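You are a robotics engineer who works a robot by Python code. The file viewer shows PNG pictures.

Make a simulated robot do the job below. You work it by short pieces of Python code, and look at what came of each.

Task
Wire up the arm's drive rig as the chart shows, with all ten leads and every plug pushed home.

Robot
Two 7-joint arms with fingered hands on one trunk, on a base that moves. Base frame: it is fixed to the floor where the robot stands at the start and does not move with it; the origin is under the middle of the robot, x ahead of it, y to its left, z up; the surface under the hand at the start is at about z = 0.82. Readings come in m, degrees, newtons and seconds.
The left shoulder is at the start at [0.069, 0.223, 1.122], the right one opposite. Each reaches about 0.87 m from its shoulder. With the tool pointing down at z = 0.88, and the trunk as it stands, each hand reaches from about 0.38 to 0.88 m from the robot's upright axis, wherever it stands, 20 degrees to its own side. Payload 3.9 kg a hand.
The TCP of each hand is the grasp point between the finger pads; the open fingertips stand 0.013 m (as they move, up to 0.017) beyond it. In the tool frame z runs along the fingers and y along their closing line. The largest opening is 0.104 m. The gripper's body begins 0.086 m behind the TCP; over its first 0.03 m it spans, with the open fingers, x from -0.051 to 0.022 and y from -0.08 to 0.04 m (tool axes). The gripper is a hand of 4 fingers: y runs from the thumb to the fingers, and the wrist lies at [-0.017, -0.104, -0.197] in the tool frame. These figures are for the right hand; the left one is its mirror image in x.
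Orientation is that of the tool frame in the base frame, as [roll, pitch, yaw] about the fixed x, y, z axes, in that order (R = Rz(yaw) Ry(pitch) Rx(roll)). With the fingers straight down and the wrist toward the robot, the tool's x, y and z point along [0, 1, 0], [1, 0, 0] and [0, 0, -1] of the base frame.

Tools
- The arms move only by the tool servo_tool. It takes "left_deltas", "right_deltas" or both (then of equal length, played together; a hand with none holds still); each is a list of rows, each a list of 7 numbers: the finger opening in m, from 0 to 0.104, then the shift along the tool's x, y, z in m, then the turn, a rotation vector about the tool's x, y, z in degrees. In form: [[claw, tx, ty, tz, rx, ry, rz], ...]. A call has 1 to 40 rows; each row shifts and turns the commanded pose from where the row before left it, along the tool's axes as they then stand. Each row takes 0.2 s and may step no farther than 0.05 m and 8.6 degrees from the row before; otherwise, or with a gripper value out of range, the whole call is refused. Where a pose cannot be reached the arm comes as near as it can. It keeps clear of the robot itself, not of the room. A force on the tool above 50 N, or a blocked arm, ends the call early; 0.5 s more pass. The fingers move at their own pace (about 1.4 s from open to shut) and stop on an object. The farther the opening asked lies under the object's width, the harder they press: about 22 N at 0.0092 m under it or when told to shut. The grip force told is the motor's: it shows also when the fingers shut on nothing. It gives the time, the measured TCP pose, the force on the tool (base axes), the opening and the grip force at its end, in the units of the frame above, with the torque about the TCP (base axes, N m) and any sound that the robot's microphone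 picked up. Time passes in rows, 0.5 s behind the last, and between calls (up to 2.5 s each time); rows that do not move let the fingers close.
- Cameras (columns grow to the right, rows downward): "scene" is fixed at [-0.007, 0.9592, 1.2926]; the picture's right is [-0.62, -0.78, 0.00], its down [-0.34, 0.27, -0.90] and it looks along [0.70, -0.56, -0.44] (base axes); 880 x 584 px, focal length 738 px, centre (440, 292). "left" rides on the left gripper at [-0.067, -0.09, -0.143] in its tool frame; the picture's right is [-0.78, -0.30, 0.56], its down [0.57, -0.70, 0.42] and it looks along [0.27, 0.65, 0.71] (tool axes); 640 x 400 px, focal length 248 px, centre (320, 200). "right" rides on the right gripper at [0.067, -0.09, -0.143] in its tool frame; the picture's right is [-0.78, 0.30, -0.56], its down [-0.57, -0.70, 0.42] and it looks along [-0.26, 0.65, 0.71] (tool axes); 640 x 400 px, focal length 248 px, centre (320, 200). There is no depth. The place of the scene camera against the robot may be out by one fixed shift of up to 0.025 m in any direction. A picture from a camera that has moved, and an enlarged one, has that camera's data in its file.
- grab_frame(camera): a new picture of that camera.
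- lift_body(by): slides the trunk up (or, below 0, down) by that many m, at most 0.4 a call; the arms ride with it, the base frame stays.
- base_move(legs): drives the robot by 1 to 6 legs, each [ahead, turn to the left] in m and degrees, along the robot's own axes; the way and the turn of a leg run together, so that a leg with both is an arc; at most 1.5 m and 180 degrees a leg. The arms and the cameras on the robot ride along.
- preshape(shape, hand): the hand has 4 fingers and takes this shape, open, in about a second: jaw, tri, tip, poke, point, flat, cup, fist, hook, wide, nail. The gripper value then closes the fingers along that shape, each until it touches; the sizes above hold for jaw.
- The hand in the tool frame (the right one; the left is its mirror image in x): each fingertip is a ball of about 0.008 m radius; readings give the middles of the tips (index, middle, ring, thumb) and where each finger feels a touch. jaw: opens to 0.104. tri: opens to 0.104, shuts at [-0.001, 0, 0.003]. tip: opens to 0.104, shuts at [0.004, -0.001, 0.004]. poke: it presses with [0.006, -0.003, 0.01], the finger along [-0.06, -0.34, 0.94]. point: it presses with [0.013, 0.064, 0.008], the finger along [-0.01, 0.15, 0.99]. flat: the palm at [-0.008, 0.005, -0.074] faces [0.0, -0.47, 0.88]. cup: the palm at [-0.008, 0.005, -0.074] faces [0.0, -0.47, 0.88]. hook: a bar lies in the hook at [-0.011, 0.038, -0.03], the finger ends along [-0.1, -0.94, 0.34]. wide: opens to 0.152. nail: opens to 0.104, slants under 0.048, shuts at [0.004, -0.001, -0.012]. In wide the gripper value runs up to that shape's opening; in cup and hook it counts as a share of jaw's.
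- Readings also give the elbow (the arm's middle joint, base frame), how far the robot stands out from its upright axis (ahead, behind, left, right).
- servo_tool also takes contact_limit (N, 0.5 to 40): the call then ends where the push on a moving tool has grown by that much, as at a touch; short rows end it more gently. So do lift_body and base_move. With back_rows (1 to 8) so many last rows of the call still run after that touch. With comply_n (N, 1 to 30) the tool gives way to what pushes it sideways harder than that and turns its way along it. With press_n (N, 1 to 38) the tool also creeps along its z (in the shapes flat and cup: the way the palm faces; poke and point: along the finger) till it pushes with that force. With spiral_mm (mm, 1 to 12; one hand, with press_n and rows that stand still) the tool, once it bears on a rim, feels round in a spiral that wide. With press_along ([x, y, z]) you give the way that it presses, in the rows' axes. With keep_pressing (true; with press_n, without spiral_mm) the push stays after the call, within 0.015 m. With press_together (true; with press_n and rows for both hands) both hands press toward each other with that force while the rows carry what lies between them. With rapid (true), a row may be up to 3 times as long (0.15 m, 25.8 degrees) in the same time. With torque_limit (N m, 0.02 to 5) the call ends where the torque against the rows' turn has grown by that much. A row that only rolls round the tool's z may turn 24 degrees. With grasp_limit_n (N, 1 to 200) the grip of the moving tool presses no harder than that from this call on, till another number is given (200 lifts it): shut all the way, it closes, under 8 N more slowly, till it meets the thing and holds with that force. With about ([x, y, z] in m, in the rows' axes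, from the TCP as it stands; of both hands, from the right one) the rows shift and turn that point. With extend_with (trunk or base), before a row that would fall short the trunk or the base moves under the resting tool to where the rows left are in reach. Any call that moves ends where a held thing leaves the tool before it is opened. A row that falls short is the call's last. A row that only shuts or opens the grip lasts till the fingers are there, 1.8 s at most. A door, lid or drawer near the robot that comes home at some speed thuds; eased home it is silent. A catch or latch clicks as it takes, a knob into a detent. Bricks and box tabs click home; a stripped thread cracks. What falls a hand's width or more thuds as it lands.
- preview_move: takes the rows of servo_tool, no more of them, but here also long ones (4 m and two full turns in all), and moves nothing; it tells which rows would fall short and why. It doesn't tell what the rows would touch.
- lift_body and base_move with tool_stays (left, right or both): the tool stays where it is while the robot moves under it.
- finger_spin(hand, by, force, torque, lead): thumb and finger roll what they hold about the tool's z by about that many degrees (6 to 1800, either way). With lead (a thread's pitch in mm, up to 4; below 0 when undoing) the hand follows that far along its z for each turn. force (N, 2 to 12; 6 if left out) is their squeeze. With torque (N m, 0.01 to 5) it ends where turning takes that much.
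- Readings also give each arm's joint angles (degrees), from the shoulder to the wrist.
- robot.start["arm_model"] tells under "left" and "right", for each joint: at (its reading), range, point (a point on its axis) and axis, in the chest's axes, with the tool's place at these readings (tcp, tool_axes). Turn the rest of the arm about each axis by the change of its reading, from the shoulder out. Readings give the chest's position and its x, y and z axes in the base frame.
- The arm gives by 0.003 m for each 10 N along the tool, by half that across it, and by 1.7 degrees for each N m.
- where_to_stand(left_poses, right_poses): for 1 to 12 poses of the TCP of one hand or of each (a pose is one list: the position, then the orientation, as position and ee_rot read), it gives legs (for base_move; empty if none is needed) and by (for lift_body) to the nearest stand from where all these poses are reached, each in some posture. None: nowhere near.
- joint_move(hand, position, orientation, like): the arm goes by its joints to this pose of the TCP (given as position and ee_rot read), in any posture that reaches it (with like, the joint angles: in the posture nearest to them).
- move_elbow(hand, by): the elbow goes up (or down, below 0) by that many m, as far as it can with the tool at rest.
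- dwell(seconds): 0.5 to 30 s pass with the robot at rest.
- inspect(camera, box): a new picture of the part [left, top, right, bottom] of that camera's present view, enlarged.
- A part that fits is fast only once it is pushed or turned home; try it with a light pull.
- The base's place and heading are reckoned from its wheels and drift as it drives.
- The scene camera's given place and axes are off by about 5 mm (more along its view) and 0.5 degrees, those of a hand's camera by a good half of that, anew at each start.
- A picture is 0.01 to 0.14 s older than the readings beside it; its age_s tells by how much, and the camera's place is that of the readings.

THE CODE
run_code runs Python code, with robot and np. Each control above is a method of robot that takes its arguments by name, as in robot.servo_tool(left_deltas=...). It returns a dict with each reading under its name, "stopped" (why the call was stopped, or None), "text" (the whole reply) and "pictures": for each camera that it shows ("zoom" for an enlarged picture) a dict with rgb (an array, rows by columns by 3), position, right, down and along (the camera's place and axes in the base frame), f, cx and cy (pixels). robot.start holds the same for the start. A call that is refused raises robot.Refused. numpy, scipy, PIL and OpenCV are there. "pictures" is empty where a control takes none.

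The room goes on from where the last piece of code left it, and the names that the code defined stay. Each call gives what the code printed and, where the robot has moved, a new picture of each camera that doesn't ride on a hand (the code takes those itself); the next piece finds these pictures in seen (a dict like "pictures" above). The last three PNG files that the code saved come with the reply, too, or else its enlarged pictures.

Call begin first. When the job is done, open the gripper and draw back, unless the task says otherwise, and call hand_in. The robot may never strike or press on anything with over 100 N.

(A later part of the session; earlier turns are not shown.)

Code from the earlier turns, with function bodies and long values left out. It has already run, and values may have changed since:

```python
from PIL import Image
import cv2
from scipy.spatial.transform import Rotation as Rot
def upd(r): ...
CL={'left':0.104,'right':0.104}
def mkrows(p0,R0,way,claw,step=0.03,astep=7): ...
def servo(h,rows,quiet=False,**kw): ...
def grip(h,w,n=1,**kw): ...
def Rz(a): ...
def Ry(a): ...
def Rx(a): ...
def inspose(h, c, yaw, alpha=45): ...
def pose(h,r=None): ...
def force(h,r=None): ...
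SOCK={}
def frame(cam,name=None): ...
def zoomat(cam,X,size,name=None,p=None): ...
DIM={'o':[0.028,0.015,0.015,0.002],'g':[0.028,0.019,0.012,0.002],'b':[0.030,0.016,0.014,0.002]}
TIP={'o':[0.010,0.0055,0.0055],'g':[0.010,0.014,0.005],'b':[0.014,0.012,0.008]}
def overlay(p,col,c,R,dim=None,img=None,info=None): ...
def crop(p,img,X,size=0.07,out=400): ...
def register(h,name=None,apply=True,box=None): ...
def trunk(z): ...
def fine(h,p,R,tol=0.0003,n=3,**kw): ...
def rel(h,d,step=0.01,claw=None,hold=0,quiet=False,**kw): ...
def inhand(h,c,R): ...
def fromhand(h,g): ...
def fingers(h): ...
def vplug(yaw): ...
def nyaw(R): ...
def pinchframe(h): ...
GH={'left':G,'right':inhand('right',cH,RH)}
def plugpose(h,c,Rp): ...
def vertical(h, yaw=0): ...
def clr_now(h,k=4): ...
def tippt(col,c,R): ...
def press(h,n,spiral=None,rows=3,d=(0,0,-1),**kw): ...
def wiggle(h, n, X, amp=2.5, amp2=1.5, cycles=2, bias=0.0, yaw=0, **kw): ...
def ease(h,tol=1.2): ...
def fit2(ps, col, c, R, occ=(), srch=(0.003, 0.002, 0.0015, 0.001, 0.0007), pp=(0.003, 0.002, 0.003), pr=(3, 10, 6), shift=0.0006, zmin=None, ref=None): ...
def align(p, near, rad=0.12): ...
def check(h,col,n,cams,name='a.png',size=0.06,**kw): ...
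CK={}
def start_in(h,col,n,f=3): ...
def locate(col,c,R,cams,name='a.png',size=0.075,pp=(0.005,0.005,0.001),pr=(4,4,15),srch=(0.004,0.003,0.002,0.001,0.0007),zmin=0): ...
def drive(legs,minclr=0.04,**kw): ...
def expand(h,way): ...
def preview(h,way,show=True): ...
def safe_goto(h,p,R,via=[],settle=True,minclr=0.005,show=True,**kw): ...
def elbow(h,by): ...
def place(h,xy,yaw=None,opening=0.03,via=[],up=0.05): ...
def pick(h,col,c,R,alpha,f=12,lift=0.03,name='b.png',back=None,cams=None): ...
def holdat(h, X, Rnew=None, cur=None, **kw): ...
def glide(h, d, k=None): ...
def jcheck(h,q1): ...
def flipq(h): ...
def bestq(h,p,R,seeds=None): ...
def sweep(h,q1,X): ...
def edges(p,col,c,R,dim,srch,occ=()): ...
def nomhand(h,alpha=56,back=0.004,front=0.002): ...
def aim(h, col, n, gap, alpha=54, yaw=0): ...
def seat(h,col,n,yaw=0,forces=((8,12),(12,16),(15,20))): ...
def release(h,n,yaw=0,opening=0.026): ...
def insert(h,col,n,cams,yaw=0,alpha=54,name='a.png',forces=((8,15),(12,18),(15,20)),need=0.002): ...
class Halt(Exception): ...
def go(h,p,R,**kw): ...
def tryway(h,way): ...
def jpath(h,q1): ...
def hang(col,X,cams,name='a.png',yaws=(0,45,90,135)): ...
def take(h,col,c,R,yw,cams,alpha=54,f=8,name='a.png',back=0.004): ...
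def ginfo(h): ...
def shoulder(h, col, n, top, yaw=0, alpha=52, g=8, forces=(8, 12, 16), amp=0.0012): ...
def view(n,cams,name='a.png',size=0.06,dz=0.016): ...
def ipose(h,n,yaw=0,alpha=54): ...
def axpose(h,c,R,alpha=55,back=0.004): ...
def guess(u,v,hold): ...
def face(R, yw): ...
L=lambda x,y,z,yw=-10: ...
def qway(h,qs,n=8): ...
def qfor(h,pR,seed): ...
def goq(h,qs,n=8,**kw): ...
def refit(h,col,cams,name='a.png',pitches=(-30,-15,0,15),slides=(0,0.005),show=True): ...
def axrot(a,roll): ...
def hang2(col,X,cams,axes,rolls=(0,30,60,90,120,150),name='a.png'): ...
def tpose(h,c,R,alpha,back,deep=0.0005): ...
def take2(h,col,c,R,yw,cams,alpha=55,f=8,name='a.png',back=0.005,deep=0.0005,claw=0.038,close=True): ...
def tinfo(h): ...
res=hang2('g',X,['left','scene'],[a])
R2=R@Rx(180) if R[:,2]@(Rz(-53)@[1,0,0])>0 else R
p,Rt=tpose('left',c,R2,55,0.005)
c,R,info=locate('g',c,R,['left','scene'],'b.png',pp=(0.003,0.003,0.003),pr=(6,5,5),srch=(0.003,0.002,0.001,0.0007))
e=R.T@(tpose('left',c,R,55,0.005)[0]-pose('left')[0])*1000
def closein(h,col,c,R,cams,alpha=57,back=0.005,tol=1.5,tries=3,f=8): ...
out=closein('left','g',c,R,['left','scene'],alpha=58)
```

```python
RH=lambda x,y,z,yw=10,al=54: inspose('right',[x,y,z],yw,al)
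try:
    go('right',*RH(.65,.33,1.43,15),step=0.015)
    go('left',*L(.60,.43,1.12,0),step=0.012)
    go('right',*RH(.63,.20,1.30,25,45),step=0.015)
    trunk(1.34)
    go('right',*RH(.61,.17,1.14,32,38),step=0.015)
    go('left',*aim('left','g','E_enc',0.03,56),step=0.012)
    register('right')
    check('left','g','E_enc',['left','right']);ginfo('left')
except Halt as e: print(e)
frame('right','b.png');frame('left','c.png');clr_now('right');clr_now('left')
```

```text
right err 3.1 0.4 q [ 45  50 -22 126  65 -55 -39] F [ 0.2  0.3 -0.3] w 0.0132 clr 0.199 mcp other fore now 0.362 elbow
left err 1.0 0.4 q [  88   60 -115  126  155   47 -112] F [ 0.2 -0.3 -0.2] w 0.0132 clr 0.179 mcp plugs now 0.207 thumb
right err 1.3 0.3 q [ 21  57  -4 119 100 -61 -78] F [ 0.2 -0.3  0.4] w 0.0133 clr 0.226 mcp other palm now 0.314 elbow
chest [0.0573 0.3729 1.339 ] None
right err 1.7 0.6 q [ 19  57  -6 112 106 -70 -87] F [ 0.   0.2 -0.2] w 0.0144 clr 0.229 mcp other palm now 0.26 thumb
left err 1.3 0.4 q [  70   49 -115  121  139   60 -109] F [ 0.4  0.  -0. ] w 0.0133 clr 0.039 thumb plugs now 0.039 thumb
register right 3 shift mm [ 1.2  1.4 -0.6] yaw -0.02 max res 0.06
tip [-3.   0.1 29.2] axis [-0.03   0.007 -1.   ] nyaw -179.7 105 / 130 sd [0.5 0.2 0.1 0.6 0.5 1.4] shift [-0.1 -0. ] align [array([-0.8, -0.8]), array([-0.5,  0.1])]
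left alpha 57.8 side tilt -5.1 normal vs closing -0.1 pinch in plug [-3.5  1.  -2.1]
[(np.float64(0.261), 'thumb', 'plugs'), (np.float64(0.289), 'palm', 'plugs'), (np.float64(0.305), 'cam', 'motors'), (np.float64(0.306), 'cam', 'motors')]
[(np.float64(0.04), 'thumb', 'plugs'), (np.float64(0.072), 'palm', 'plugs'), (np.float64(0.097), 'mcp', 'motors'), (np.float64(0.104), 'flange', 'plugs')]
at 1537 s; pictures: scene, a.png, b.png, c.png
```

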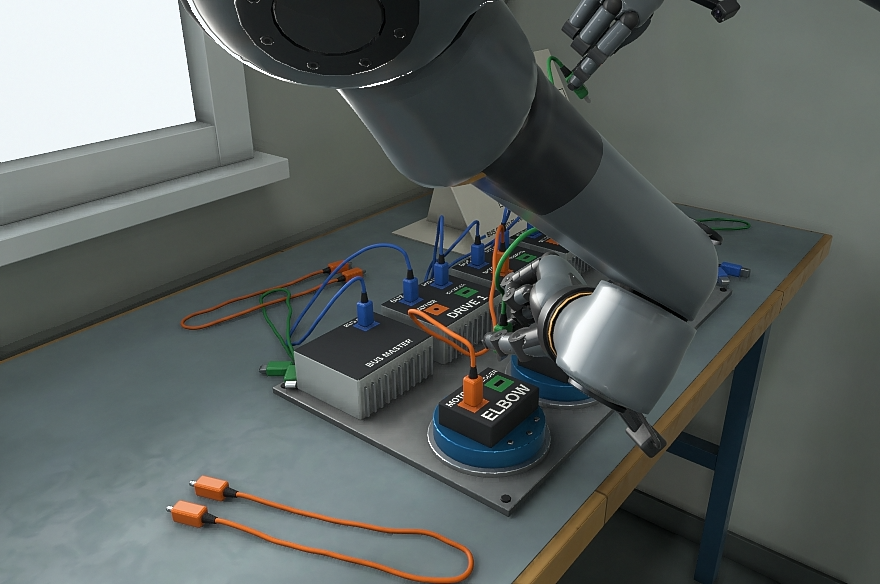

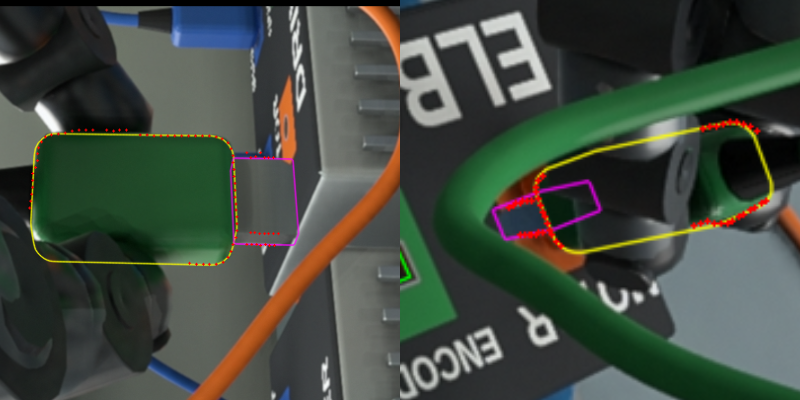

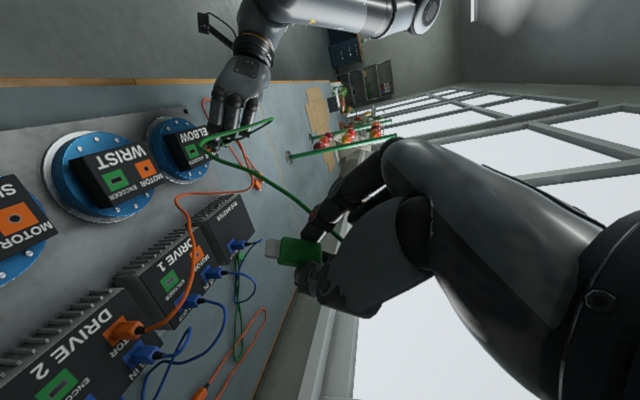

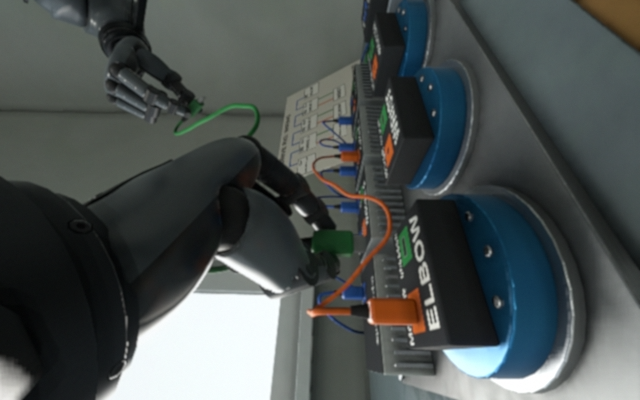

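```python
try: go('right',*RH(.62,.14,1.17,40,36),step=0.015)
except Halt as e: print(e)
register('right')
out=insert('left','g','E_enc',['left','right','scene'],alpha=56,forces=((8,14),(11,17)),need=0.001)
print(out)
```

```text
right err 0.9 0.4 q [ 27  58  -5 102 113 -83 -94] F [ 0.6 -0.1 -0.5] w 0.0132 clr 0.275 thumb plugs now 0.29 thumb
register right 6 shift mm [-1.1  0.6  1.1] yaw 0.09 max res 0.21
left err 1.2 0.4 q [  68   48 -115  118  137   60 -108] F [ 0.   0.2 -0.5] w 0.0133 clr 0.027 thumb plugs now 0.028 thumb
tip [-1.7 -0.1 12.3] axis [-0.021  0.004 -1.   ] nyaw 179.4 131 / 161 sd [0.4 0.2 0.1 0.5 0.4 1.1] shift [-0.1 -0.3 -0.2 -0.1] align [array([0.7, 0.4]), array([ 1.2, -0.3]), None]
tip [1.6 0.5 2.8] axis [-0.017 -0.004 -1.   ] nyaw 179.0 120 / 146 sd [0.4 0.2 0.1 0.5 0.4 1.2] shift [-0.2 -0.5 -0.1 -0.2] align [array([-0.3, -1.3]), array([ 1. , -0.1]), None]
[(np.float64(0.022), 'thumb', 'plugs'), (np.float64(0.05), 'palm', 'plugs')]
left p [0.5472 0.3999 0.9098] F [ 0.5 -0.3  2.4] w 0.0133 g 8.3 i--t stop  {}
moved mm [-3.5 -0.4 -6.9] planned [-2.  -0.6  0. ]
tip [ 0.4  0.2 -1.8] axis [ 0.037  0.027 -0.999] nyaw 178.2 120 / 150 sd [0.4 0.2 0.1 0.6 0.4 1.1] shift [ 0.1 -0.3 -0.1 -0.3] align [None, array([ 1.2, -0.3]), None]
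left p [0.5467 0.3993 0.9048] F [ 1.1 -1.9  7.4] w 0.0115 g 14.2 i--t stop  {}
moved mm [-0.6 -0.6 -5. ] tips [-0.0085, 0.0123, 0.0047] [0.0038, -0.0137, 0.0016] t 1549.2
[(np.float64(0.021), 'thumb', 'motors'), (np.float64(0.046), 'palm', 'motors')]
left p [0.5453 0.3972 0.9023] F [ 0.1 -2.1 11.1] w 0.0082 g 16.8 i--t stop  {}
moved mm [-1.4 -2.1 -2.5] tips [-0.0079, 0.0138, 0.0048] [0.0072, -0.0099, 0.0012] t 1554.0
[(np.float64(0.017), 'thumb', 'motors'), (np.float64(0.042), 'palm', 'motors')]
None
at 1554 s; pictures: scene, a.png
```

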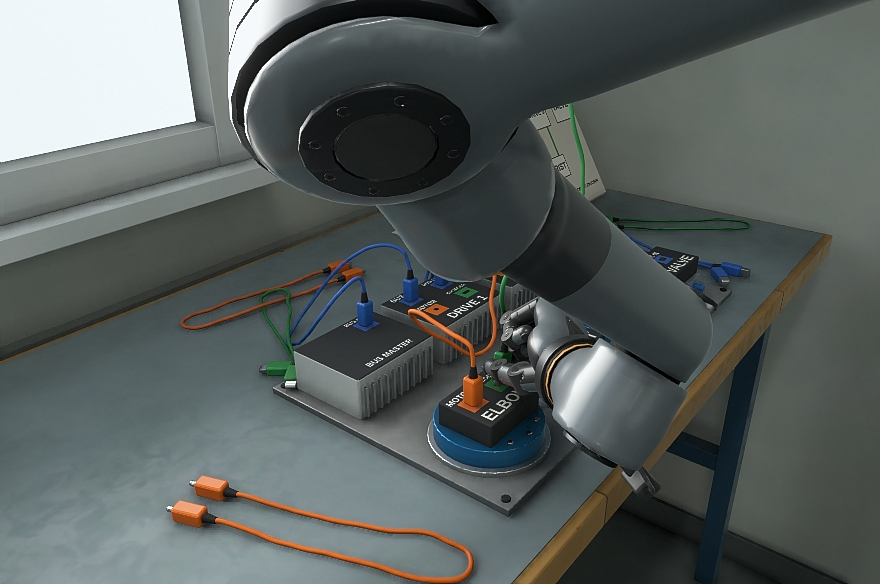

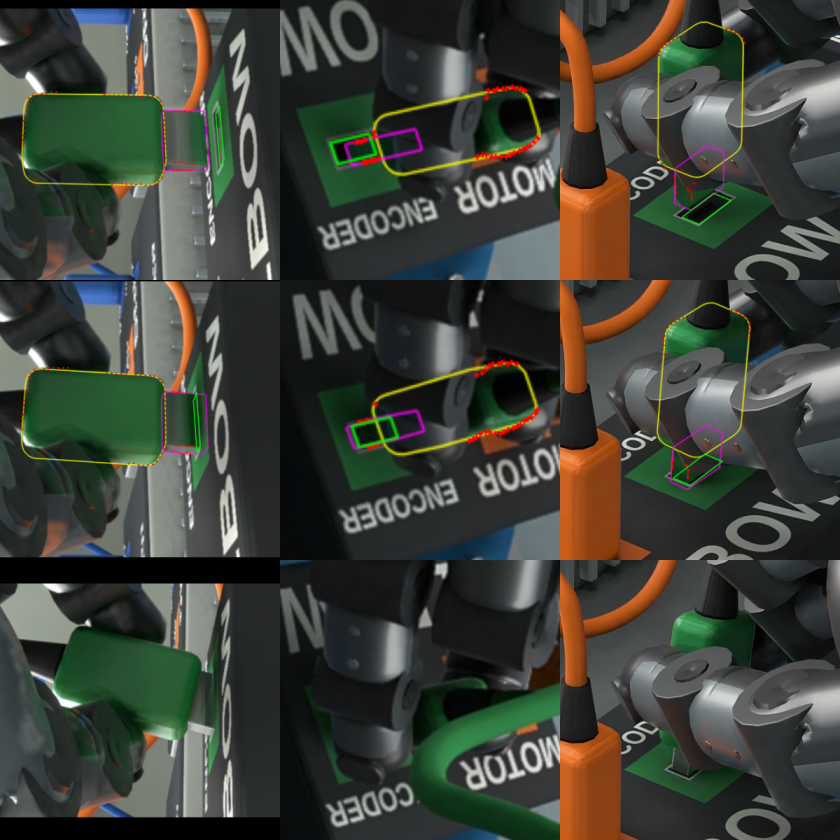

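```python
ease('left',2.5);grip('left',0,2,grasp_limit_n=8)
def standing(col,n,cams,depths=(0.003,0.006),leans=((0,0),(0,10),(0,-10)),name='a.png',yaw=180):
    X=SOCK[n]+[0,0,0.018];ps=[zoomat(k,X,147 if k=='scene' else 130) for k in cams];occ=fingers('left')+fingers('right');out=[]
    for i,p in enumerate(ps): ps[i],d=align(p,SOCK[n])
    for dp in depths:
        for a,b in leans:
            R=Ry(a)@Rx(-b)@vplug(yaw);c=SOCK[n]-R[:,0]*(DIM[col][0]/2+TIP[col][0]-dp)
            c,R,info=fit2(ps,col,c,R,occ,(0.002,0.0015,0.001,0.0007),(0.002,0.0015,0.0015),(5,8,8));out.append((info['n']*2-info['of'],c,R,info))
    print([o[0] for o in out]);_,c,R,info=max(out,key=lambda o:o[0])
    Image.fromarray(np.hstack([crop(p,overlay(p,col,c,R,info=info),X,0.06,400) for p in info['ps']])).save(name)
    print('tip',((tippt(col,c,R)-SOCK[n])*1000).round(1),'axis',R[:,0].round(3),'nyaw',round(nyaw(R),1),info['n'],'/',info['of']);return c,R
c,R=standing('g','E_enc',['left','right','scene'],leans=((0,0),(0,-8),(0,-15)))
GH['left']=inhand('left',c,R);ginfo('left');tinfo('left')
```

```text
eased F [ 0.6 -2.4  1.4] [0.5473 0.3993 0.9041]
left p [0.5462 0.3999 0.9055] F [ 0.3 -2.2  2.3] w 0.0054 g 8.8 i--t stop  {}
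[74, 69, 13, 51, 74, 21]
tip [-0.4  1.2 -4.5] axis [-0.031  0.115 -0.993] nyaw -178.9 93 / 112
left alpha 58.7 side tilt -13.2 normal vs closing 0.3 pinch in plug [-1.2 -0.  -0.9]
contacts in plug [array([-2.8, 10.5, -2.5]), array([-3.1, -7.9, -2.5])]
at 1557 s; pictures: scene, a.png
```

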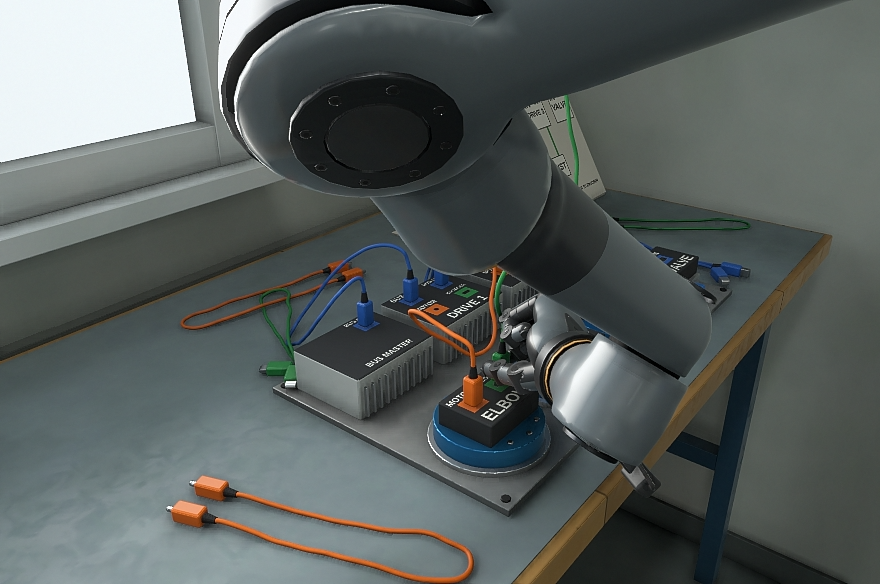

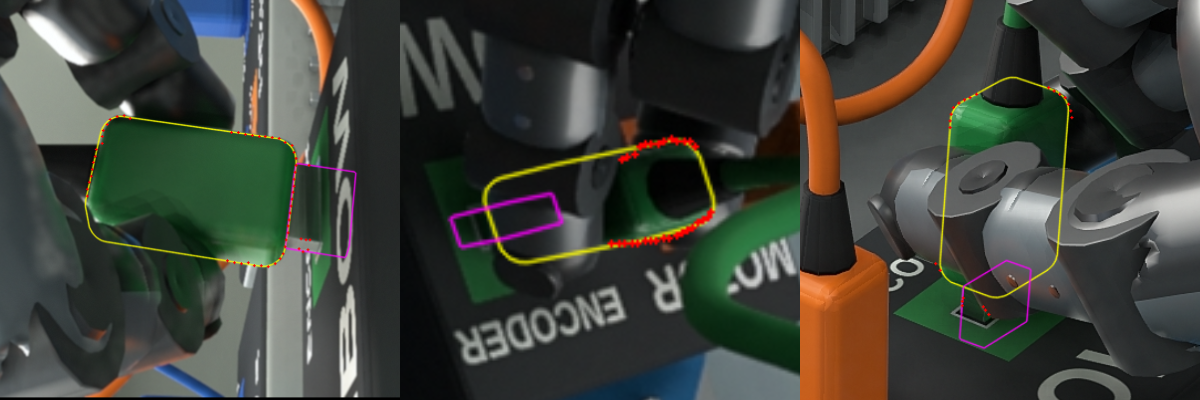

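```python
r=wiggle('left',9,SOCK['E_enc']+[0,0,0.004],amp=2,amp2=1.5,cycles=1,bias=8,grasp_limit_n=13)
clr_now('left',3)
c,R=standing('g','E_enc',['left','right','scene'],depths=(0.005,0.008),leans=((0,0),(0,-6),(0,6)))
```

```text
left p [0.5475 0.4021 0.9035] F [ 0.4 -1.   8.6] w 0.0058 g 12.4 i--t stop  {}
moved mm [ 1.3  2.3 -2. ] tips [-0.0082, 0.0133, 0.0047] [0.005, -0.0113, 0.0017] t 1560.0
[(np.float64(0.014), 'thumb', 'motors'), (np.float64(0.04), 'palm', 'plugs'), (np.float64(0.061), 'flange', 'motors')]
[47, 46, 48, 23, 20, 20]
tip [-1.1  0.9 -5.2] axis [-0.082  0.003 -0.997] nyaw -178.3 68 / 88
at 1560 s; pictures: scene, a.png
```

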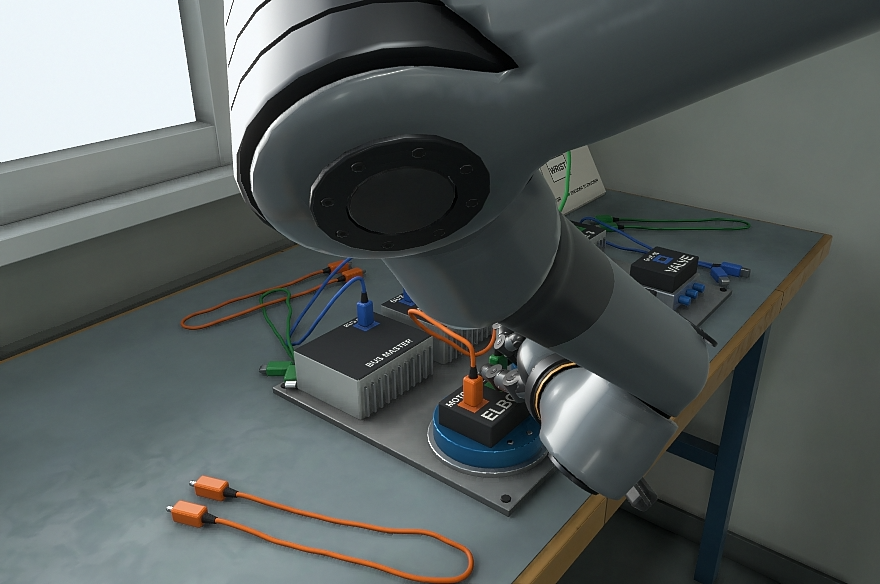

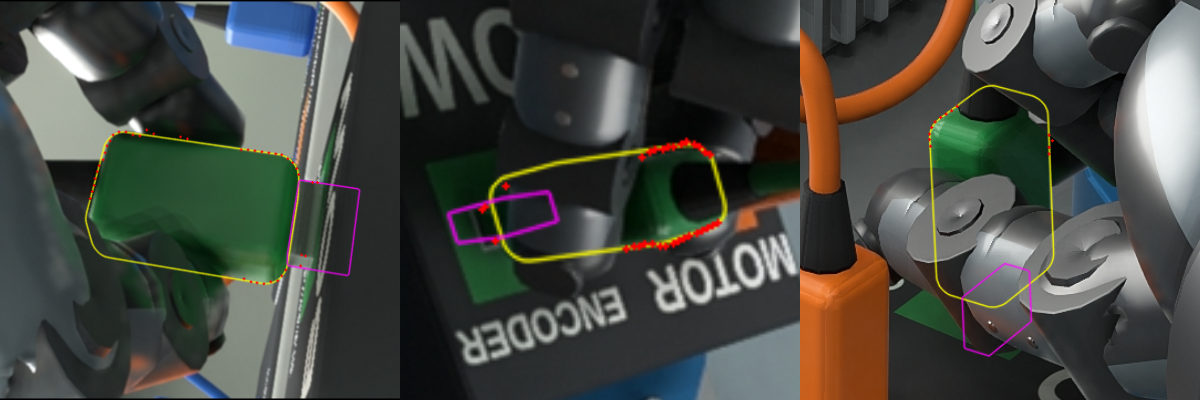

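```python
def push(h,f,g,shift=(0,0,0),amp=0.0008,rows=4):
    p0,R0=pose(h);e=np.array(shift,float)
    way=[(p0+e*s,R0) for s in [0.5]+[1]*rows]+[(p0+e+amp*np.array([np.sin(a),np.cos(a),0]),R0) for a in np.linspace(0,2*np.pi,9)]+[(p0+e,R0)]*3
    r=servo(h,mkrows(p0,R0,way,CL[h]),press_n=f,press_along=[float(x) for x in R0.T@[0,0,-1.]],grasp_limit_n=g)
    print('moved mm',((pose(h)[0]-p0)*1000).round(1));return r
r=push('left',13,17,(-0.002,0.0005,0))
clr_now('left',3)
c,R=standing('g','E_enc',['left','right','scene'],depths=(0.006,0.009),leans=((0,0),(0,-6)))
```

```text
left p [0.5442 0.4034 0.8983] F [ 0.4 -0.5 12.9] w 0.004 g 16.4 i--t stop  {'heard': 'snap'}
moved mm [-3.3  1.2 -5.2]
[(np.float64(0.008), 'thumb', 'motors'), (np.float64(0.037), 'palm', 'motors'), (np.float64(0.058), 'flange', 'motors')]
[65, 22, 50, 51]
tip [-0.3  1.2 -9.2] axis [-0.014  0.002 -1.   ] nyaw -178.2 81 / 97
at 1564 s; pictures: scene, a.png
```

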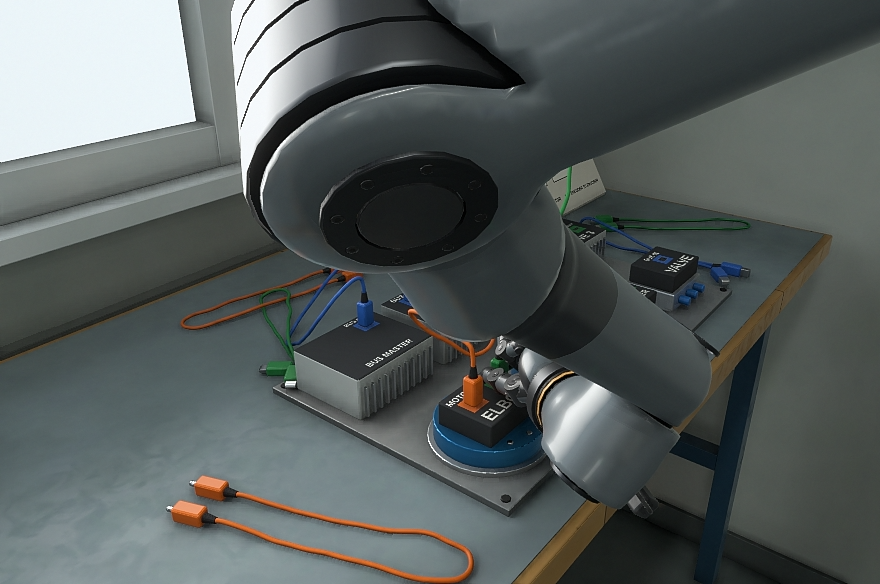

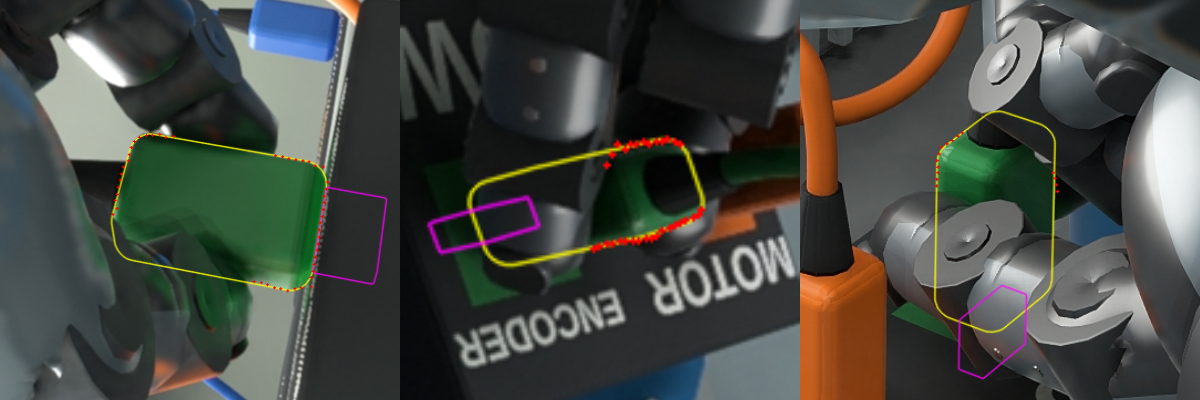

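```python
release('left','E_enc',opening=0.027)
try:
    go('left',*L(.56,.50,1.10,-20),step=0.015)
    go('right',*RH(.67,.125,1.03,5,54),step=0.015)
    check('right','g',None,['right','scene'],None,pp=(0.003,0.003,0.003),pr=(8,12,8));ginfo('right')
    go('right',*aim('right','g','D2_enc',0.03,54),step=0.012)
    register('right')
    check('right','g','D2_enc',['right','scene']);ginfo('right')
except Halt as e: print(e)
frame('right','b.png');frame('left','c.png');clr_now('right');clr_now('left')
```

```text
eased F [ 2.2 -3.1  0.2] [0.547  0.403  0.9004]
left p [0.4838 0.4034 0.9753] F [ 0.  -0.2  0.3] w 0.0259 g 0.0  stop  {}
left err 2.4 0.4 q [  84   95 -112  139   95   14  -72] F [ 0.2 -0.3 -0.1] w 0.0259 clr 0.11 thumb plugs now 0.21 thumb
right err 1.3 0.4 q [  2  45  -9 111  81 -37 -92] F [-0.2  0.2 -0.3] w 0.0132 clr 0.146 cam motors now 0.148 cam
tip [0.6673 0.1256 1.0236] axis [-0.447 -0.106 -0.888] nyaw -156.3 70 / 107 sd [0.5 0.3 0.2 0.7 0.8 1. ] shift [-0.  -0.5] align []
right alpha 80.7 side tilt -3.8 normal vs closing -16.7 pinch in plug [-7.  -0.2  1.2]
right err 1.6 0.3 q [ -1  24 -15  96  56  -6 -97] F [ 0.  -0.  -0.1] w 0.0133 clr 0.006 cam motors now 0.005 cam
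too few []
tip [ 1.9  0.1 29.4] axis [-0.14   0.078 -0.987] nyaw 170.7 77 / 115 sd [0.6 0.2 0.2 0.8 1.2 1.8] shift [-0.1  0.1] align [None, array([-0.1, -0.1])]
right alpha 78.4 side tilt 1.8 normal vs closing -7.6 pinch in plug [-8.1 -1.   1.8]
[(np.float64(0.005), 'cam', 'motors'), (np.float64(0.01), 'cam', 'motors'), (np.float64(0.054), 'thumb', 'drives'), (np.float64(0.06), 'wrist', 'motors')]
[(np.float64(0.21), 'thumb', 'plugs'), (np.float64(0.223), 'palm', 'plugs'), (np.float64(0.229), 'mcp', 'plugs'), (np.float64(0.253), 'rmcp', 'plugs')]
at 1581 s; pictures: scene, a.png, b.png, c.png
```

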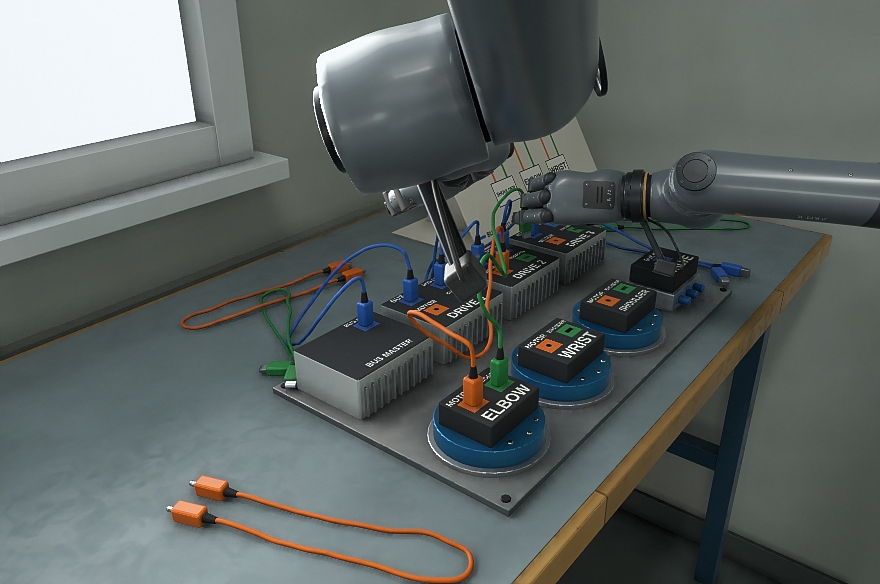

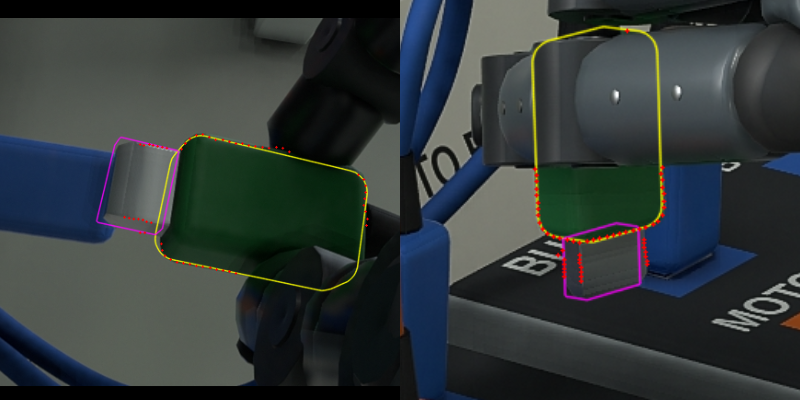

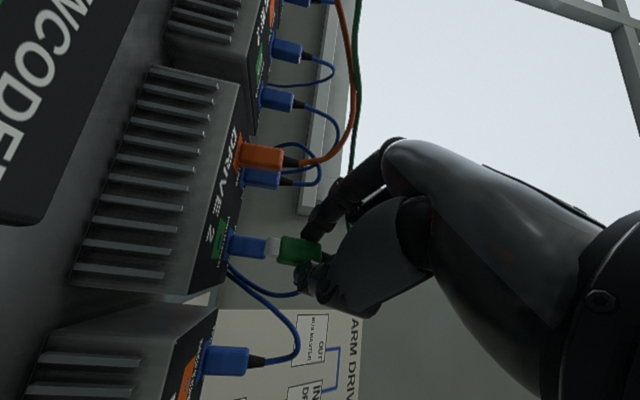

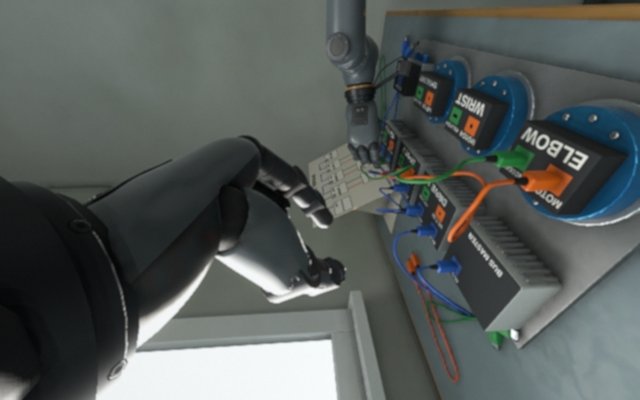

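```python
def repitch(h,col,xy,target=52,yaw=0,z=0.88,f=2.5):
    c,R=GH[h];o,P=pinchframe(h);cur=np.degrees(np.arccos(P[:,2]@R[:,0]));d=Rz(yaw)@[1,0,0]
    Rv=vertical(h,yaw);ax=np.cross([0,0,-1.],d);pit=-8
    Rp=Rot.from_rotvec(ax*pit,degrees=True).as_matrix()@Rv;T=np.array([xy[0],xy[1],z])
    p,Rt=plugpose(h,T+[0,0,0.005]-Rp[:,0]*(DIM[col][0]/2+TIP[col][0]),Rp)
    p0,R0=pose(h)
    go(h,p,Rt,via=[(p0+[0,0,0.03],R0),(p+[0,0,0.05],Rt)],step=0.012,minclr=-0.002)
    press(h,f,rows=8)
    p0,R0=pose(h);pin=p0+R0@o;c,R=fromhand(h,GH[h]);tp=tippt(col,c,R);Ln=np.linalg.norm(pin-tp)
    turn=cur+pit-target;way=[]
    for t in np.linspace(0,1,10)[1:]:
        Q=Rot.from_rotvec(-ax*turn*t,degrees=True).as_matrix();pn=pin+d*(((tp-pin)@d)*t)
        way.append((pn-Q@R0@o,Q@R0))
    way+=[way[-1]]*2
    Rm=way[4][1]
    servo(h,mkrows(p0,R0,way,CL[h]),press_n=f,press_along=[float(x) for x in Rm.T@[0,0,-1.]])
    ease(h,0.8);rel(h,[0,0,0.02],step=0.005,hold=1,quiet=True)
    c,R=fromhand(h,GH[h]);p,Rt=pose(h);pin=p+Rt@o;Q=Rot.from_rotvec(ax*(cur-target),degrees=True).as_matrix()
    GH[h]=inhand(h,pin+Q@(c-pin),Q@R)
try:
    go('left',*L(.56,.55,1.20,-25),step=0.02)
    repitch('right','g',(0.522,0.145))
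    check('right','g',None,['right','scene'],'a.png',pp=(0.003,0.003,0.003),pr=(8,12,8));ginfo('right');tinfo('right')
except Halt as e: print(e)
```

```text
left err 0.9 0.3 q [  95  110 -121  132   15   26    5] F [ 0.1 -0.1 -0. ] w 0.0259 clr 0.247 thumb plugs now 0.279 wrist
right err 2.6 0.4 q [-24  48 -30 118  58  13 -98] F [-0.4 -0.2 -0.4] w 0.0132 clr 0.034 cam motors now 0.04 thumb
right p [0.5249 0.1468 0.9159] F [-0.   0.1 -0.3] w 0.0132 g 10.4 i--t stop  {}
moved mm [ 1.6 -0.1 -8.5] tips [0.0076, 0.0117, 0.0038] [0.0005, -0.0162, 0.0019] t 1590.3
right p [0.525  0.1478 0.9148] F [1.4 0.5 2.6] w 0.0132 g 11.0 i--t stop  {}
eased F [0.3 0.4 0. ] [0.5233 0.1487 0.9143]
tip [0.5229 0.1461 0.9231] axis [ 0.028  0.048 -0.998] nyaw 171.7 61 / 92 sd [0.6 0.2 0.2 0.7 1.1 1.6] shift [-0.1  0.2] align []
right alpha 51.3 side tilt 7.8 normal vs closing 2.0 pinch in plug [-6.8 -1.3 -0.8]
contacts in plug [array([-5.7, -9.9, -0.9]), array([-7.8,  7.5, -0.6])]
at 1595 s; pictures: scene, a.png
```

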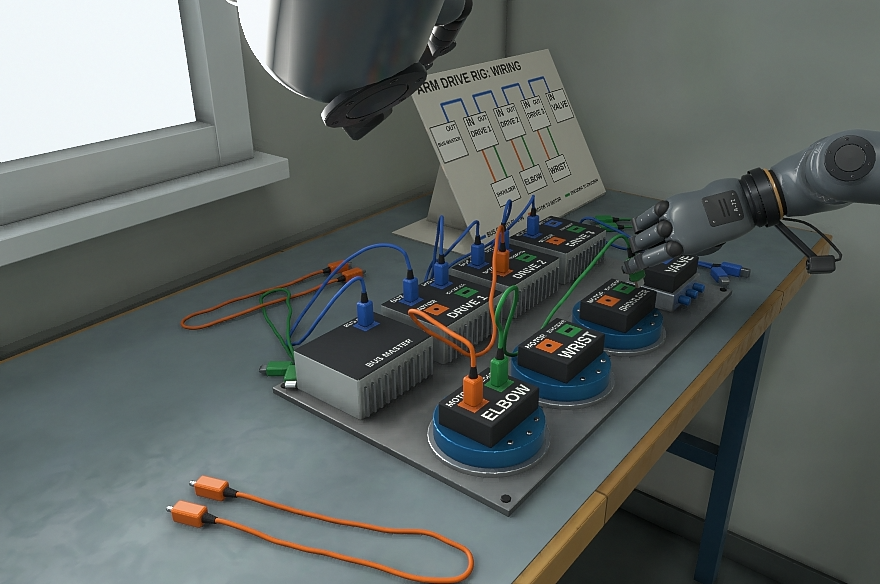

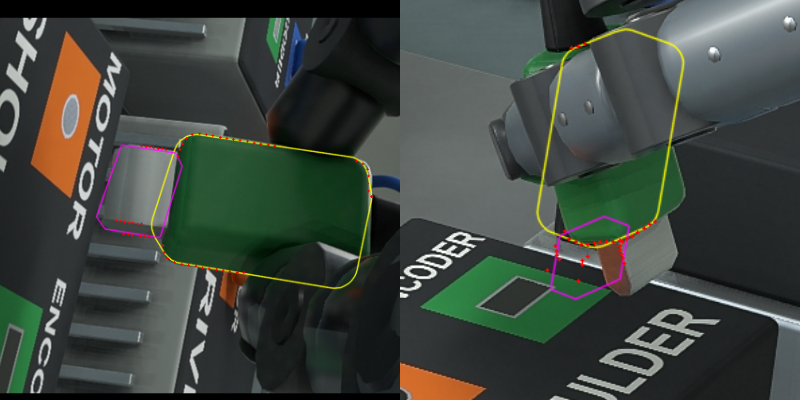

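```python
c,R=refit('right','g',['right','scene'],'b.png',pitches=(-35,-25,-15,15,25,35),slides=(0,))
print(R[:,0])
def repitch(h,col,xy,target=52,yaw=0,z=0.88,f=3,pit=-5,g=7):
    c,R=GH[h];o,P=pinchframe(h);cur=np.degrees(np.arccos(P[:,2]@R[:,0]));d=Rz(yaw)@[1,0,0]
    Rv=vertical(h,yaw);ax=np.cross([0,0,-1.],d)
    Rp=Rot.from_rotvec(ax*pit,degrees=True).as_matrix()@Rv;T=np.array([xy[0],xy[1],z])
    p,Rt=plugpose(h,T+[0,0,0.004]-Rp[:,0]*(DIM[col][0]/2+TIP[col][0]),Rp)
    p0,R0=pose(h)
    go(h,p,Rt,via=[(p0+[0,0,0.01],R0),(p+[0,0,0.03],Rt)],step=0.012,minclr=-0.002)
    for k in range(3):
        press(h,f,rows=6,grasp_limit_n=g)
        if force(h)[2]>0.6*f: break
    p0,R0=pose(h);pin=p0+R0@o;c,R=fromhand(h,GH[h]);tp=tippt(col,c,R)
    turn=cur+pit-target;way=[]
    for t in np.linspace(0,1,14)[1:]:
        Q=Rot.from_rotvec(-ax*turn*t,degrees=True).as_matrix();pn=pin+d*(((tp-pin)@d)*min(1,2*t))
        way.append((pn-Q@R0@o,Q@R0))
    way+=[way[-1]]*2
    Rm=way[6][1]
    servo(h,mkrows(p0,R0,way,CL[h]),press_n=f,press_along=[float(x) for x in Rm.T@[0,0,-1.]])
    grip(h,0,1,grasp_limit_n=11,quiet=True)
    ease(h,0.8);rel(h,[0,0,0.02],step=0.005,hold=1,quiet=True)
    c,R=fromhand(h,GH[h]);p,Rt=pose(h);pin=p+Rt@o;Q=Rot.from_rotvec(ax*(cur-target),degrees=True).as_matrix()
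    GH[h]=inhand(h,pin+Q@(c-pin),Q@R)
try:
    repitch('right','g',(0.524,0.145))
    c,R=refit('right','g',['right','scene'],'a.png',pitches=(-20,-10,0,10,20),slides=(0,));tinfo('right')
except Halt as e: print(e)
```

```text
[15, 40, 35, 102, 98, 91]
right alpha 73.3 side tilt -0.5 normal vs closing 2.7 pinch in plug [-5.9  0.2  2.8]
[-0.3672 -0.0478 -0.9289]
right err 1.8 0.1 q [ -8  67 -49 114  55  28 -79] F [-0.  -0.1 -0.7] w 0.0131 clr 0.033 thumb motors now 0.034 thumb
right p [0.5213 0.1454 0.9152] F [ 0.1 -0.   1.3] w 0.0128 g 6.9 i--t stop  {}
moved mm [-1.8  1.5 -5.1] tips [0.0076, 0.0117, 0.0038] [0.0008, -0.017, 0.0031] t 1598.7
right p [0.5213 0.1454 0.9152] F [-0.   0.1  2.5] w 0.0128 g 6.9 i--t stop  {}
moved mm [0. 0. 0.] tips [0.0076, 0.0117, 0.0038] [0.0008, -0.017, 0.0031] t 1600.1
right p [0.5239 0.1445 0.9143] F [0.6 0.3 3.8] w 0.0142 g 6.8 i--t stop  {}
eased F [ 0.1 -0.3 -0.3] [0.5221 0.1455 0.9161]
[16, 26, 105, 121, 121]
right alpha 64.2 side tilt -0.4 normal vs closing 3.1 pinch in plug [-5.  -1.   1.6]
contacts in plug [array([-4. , -9.6,  1.6]), array([-4.1,  7.5,  2.4])]
at 1607 s; pictures: scene, b.png, a.png
```

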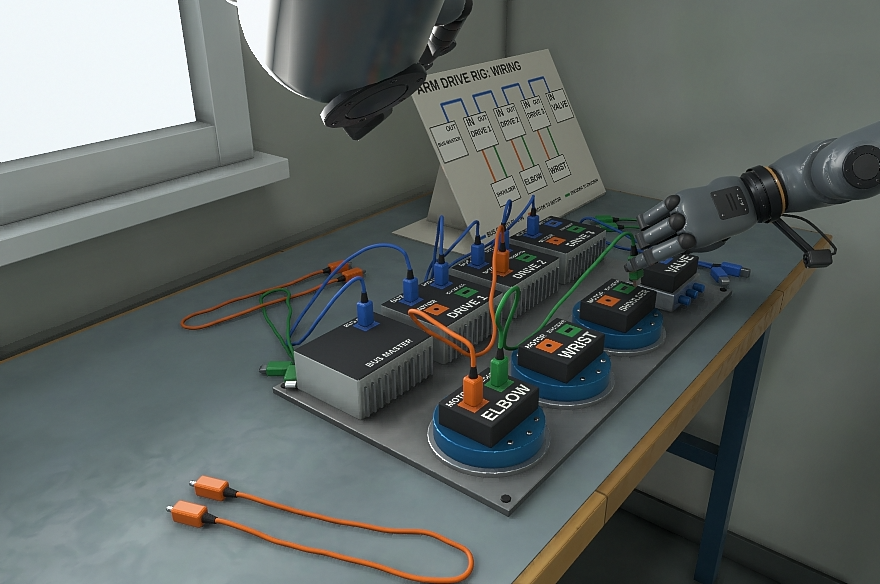

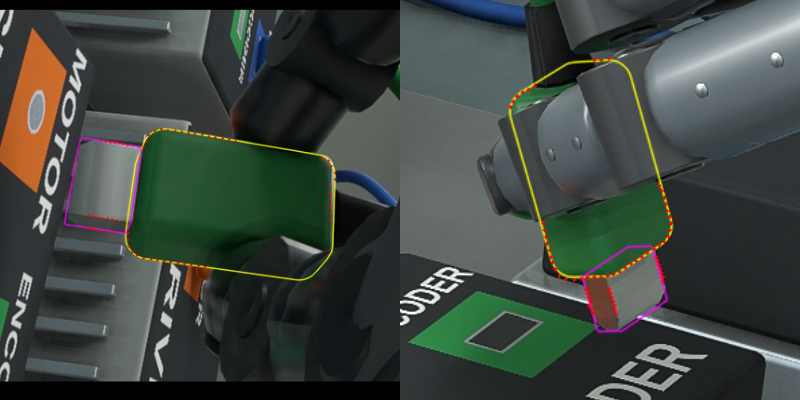

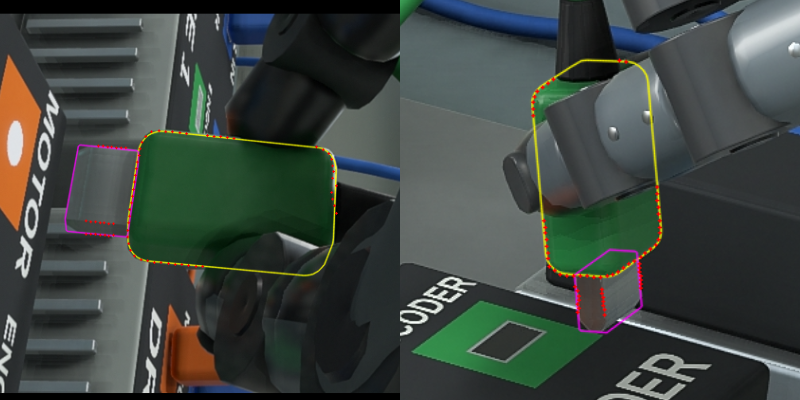

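```python
def start(h,col,n,cams,yaw=0,alpha=54,name='a.png',f=3,minclr=-0.006):
    ims=[];fin=lambda:Image.fromarray(np.vstack([cv2.resize(i,None,fx=0.8,fy=0.8,interpolation=cv2.INTER_AREA) for i in ims])).save(name) if ims else None
    if not safe_goto(h,*aim(h,col,n,0.012,alpha,yaw),step=0.01,minclr=minclr): return None
    check(h,col,n,cams,None)
    fine(h,*aim(h,col,n,0.003,alpha,yaw),tol=0.0008,n=2)
    c,R,ps=check(h,col,n,cams,None);ims.append(CK['img']);clr_now(h,2);i=CK['info']
    if np.abs((tippt(col,c,R)-SOCK[n])[:2]).max()>0.003 or i['n']<0.65*i['of']: fin();print('NOT ALIGNED');return None
    start_in(h,col,n,f);c,R,ps=check(h,col,n,cams,None);ims.append(CK['img']);fin();clr_now(h,2)
    return c,R
try:
    p,Rt=aim('right','g','D2_enc',0.03,53)
    go('right',p,Rt,via=[(pose('right')[0]+[0,0,0.04],pose('right')[1]),(p+[-0.02,0,0.03],Rt)],step=0.012)
    register('right')
    c,R=refit('right','g',['right','scene'],'b.png',pitches=(-10,0,10),slides=(0,))
    out=start('right','g','D2_enc',['right','scene'],alpha=53)
except Halt as e: print(e)
```

```text
right err 1.4 0.1 q [ 38  68 -77  92  57  18 -42] F [-0.1  0.1 -0.1] w 0.0124 clr 0.056 cam motors now 0.057 cam
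register right 3 shift mm [-0.2 -2.5  1.1] yaw -0.04 max res 0.21
[80, 81, 80]
right alpha 64.8 side tilt -3.3 normal vs closing 3.9 pinch in plug [-4.7 -1.6  2. ]
right err 2.3 0.4 q [ 39  65 -81  86  55  25 -38] F [-0.4 -0.   0.3] w 0.0124 clr 0.033 cam motors now 0.034 cam
tip [ 0.3 -1.1 11.3] axis [-0.206  0.007 -0.979] nyaw -179.3 110 / 128 sd [0.5 0.3 0.1 0.7 0.8 1.2] shift [ 0.3 -0.3] align [array([ 0.9, -0.5]), array([ 0. , -0.1])]
tip [-0.4  1.   3.6] axis [-0.215  0.016 -0.976] nyaw -179.3 121 / 131 sd [0.5 0.2 0.1 0.6 0.7 0.9] shift [ 0.  -0.3] align [None, array([-0., -0.])]
[(np.float64(0.027), 'cam', 'motors'), (np.float64(0.029), 'cam', 'motors')]
right p [0.6962 0.1141 0.913 ] F [0.8 0.7 3. ] w 0.0125 g 10.9 i--t stop  {}
moved mm [-6.6  0.6 -5.6] planned [-5.4 -0.5  0. ]
tip [-0.5  1.1 -0.6] axis [-0.06   0.034 -0.998] nyaw -178.8 111 / 118 sd [0.5 0.3 0.1 0.5 0.6 0.9] shift [0.3 0.3] align [None, None]
[(np.float64(0.02), 'cam', 'motors'), (np.float64(0.022), 'cam', 'motors')]
at 1618 s; pictures: scene, b.png, a.png
```

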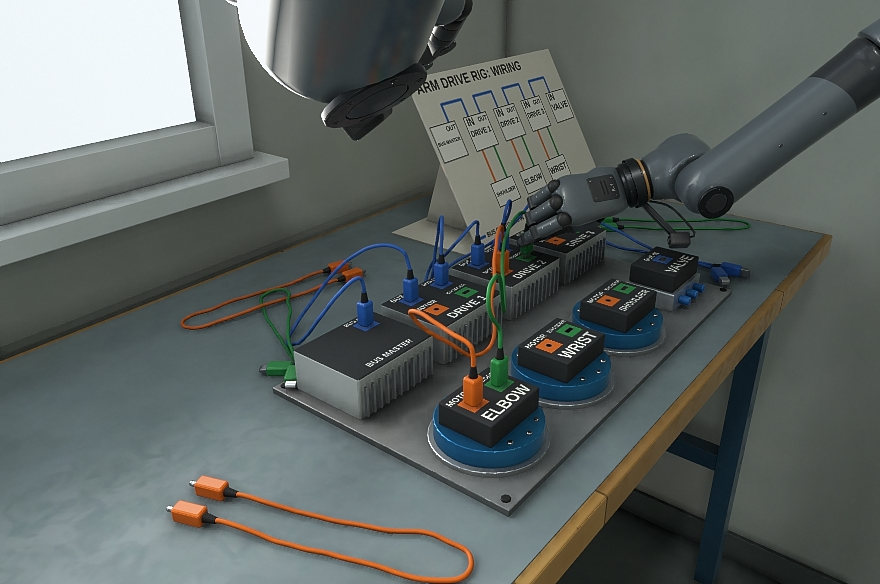

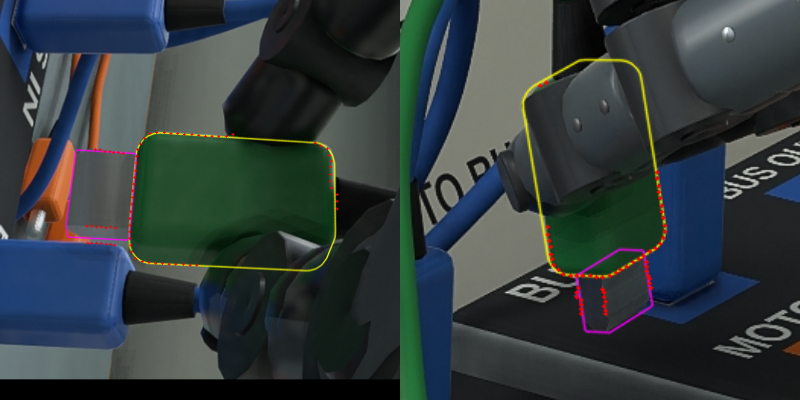

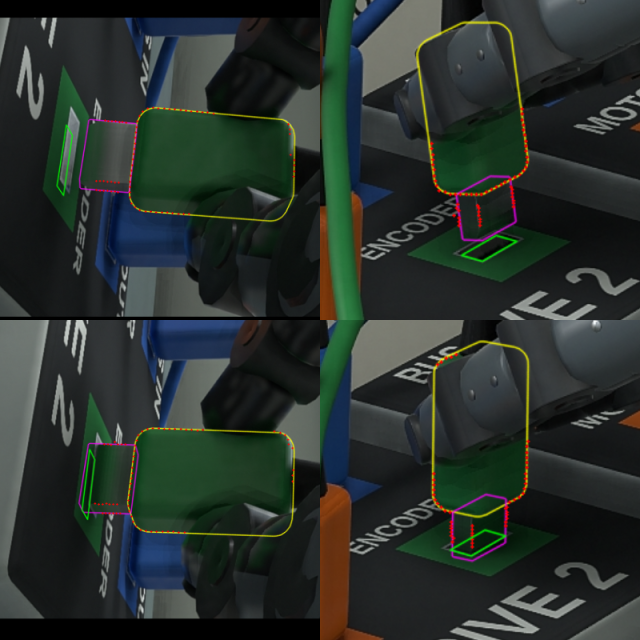

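```python
view('D2_enc',['right','scene'],'b.png',size=0.03,dz=0.004)
r=push('right',5,12,(-0.001,-0.0005,0))
c,R=standing('g','D2_enc',['right','scene'],depths=(0.001,0.004),leans=((0,0),(0,5)))
GH['right']=inhand('right',c,R);clr_now('right',2)
```

```text
right p [0.6958 0.1116 0.9117] F [0.9 0.9 4.8] w 0.0122 g 12.7 i--t stop  {}
moved mm [-0.4 -2.5 -1.3]
[93, 92, 92, 84]
tip [-0.5  1.5 -2.4] axis [ 0.009  0.052 -0.999] nyaw -178.6 94 / 95
[(np.float64(0.019), 'cam', 'motors'), (np.float64(0.021), 'cam', 'motors')]
at 1622 s; pictures: scene, b.png, a.png
```

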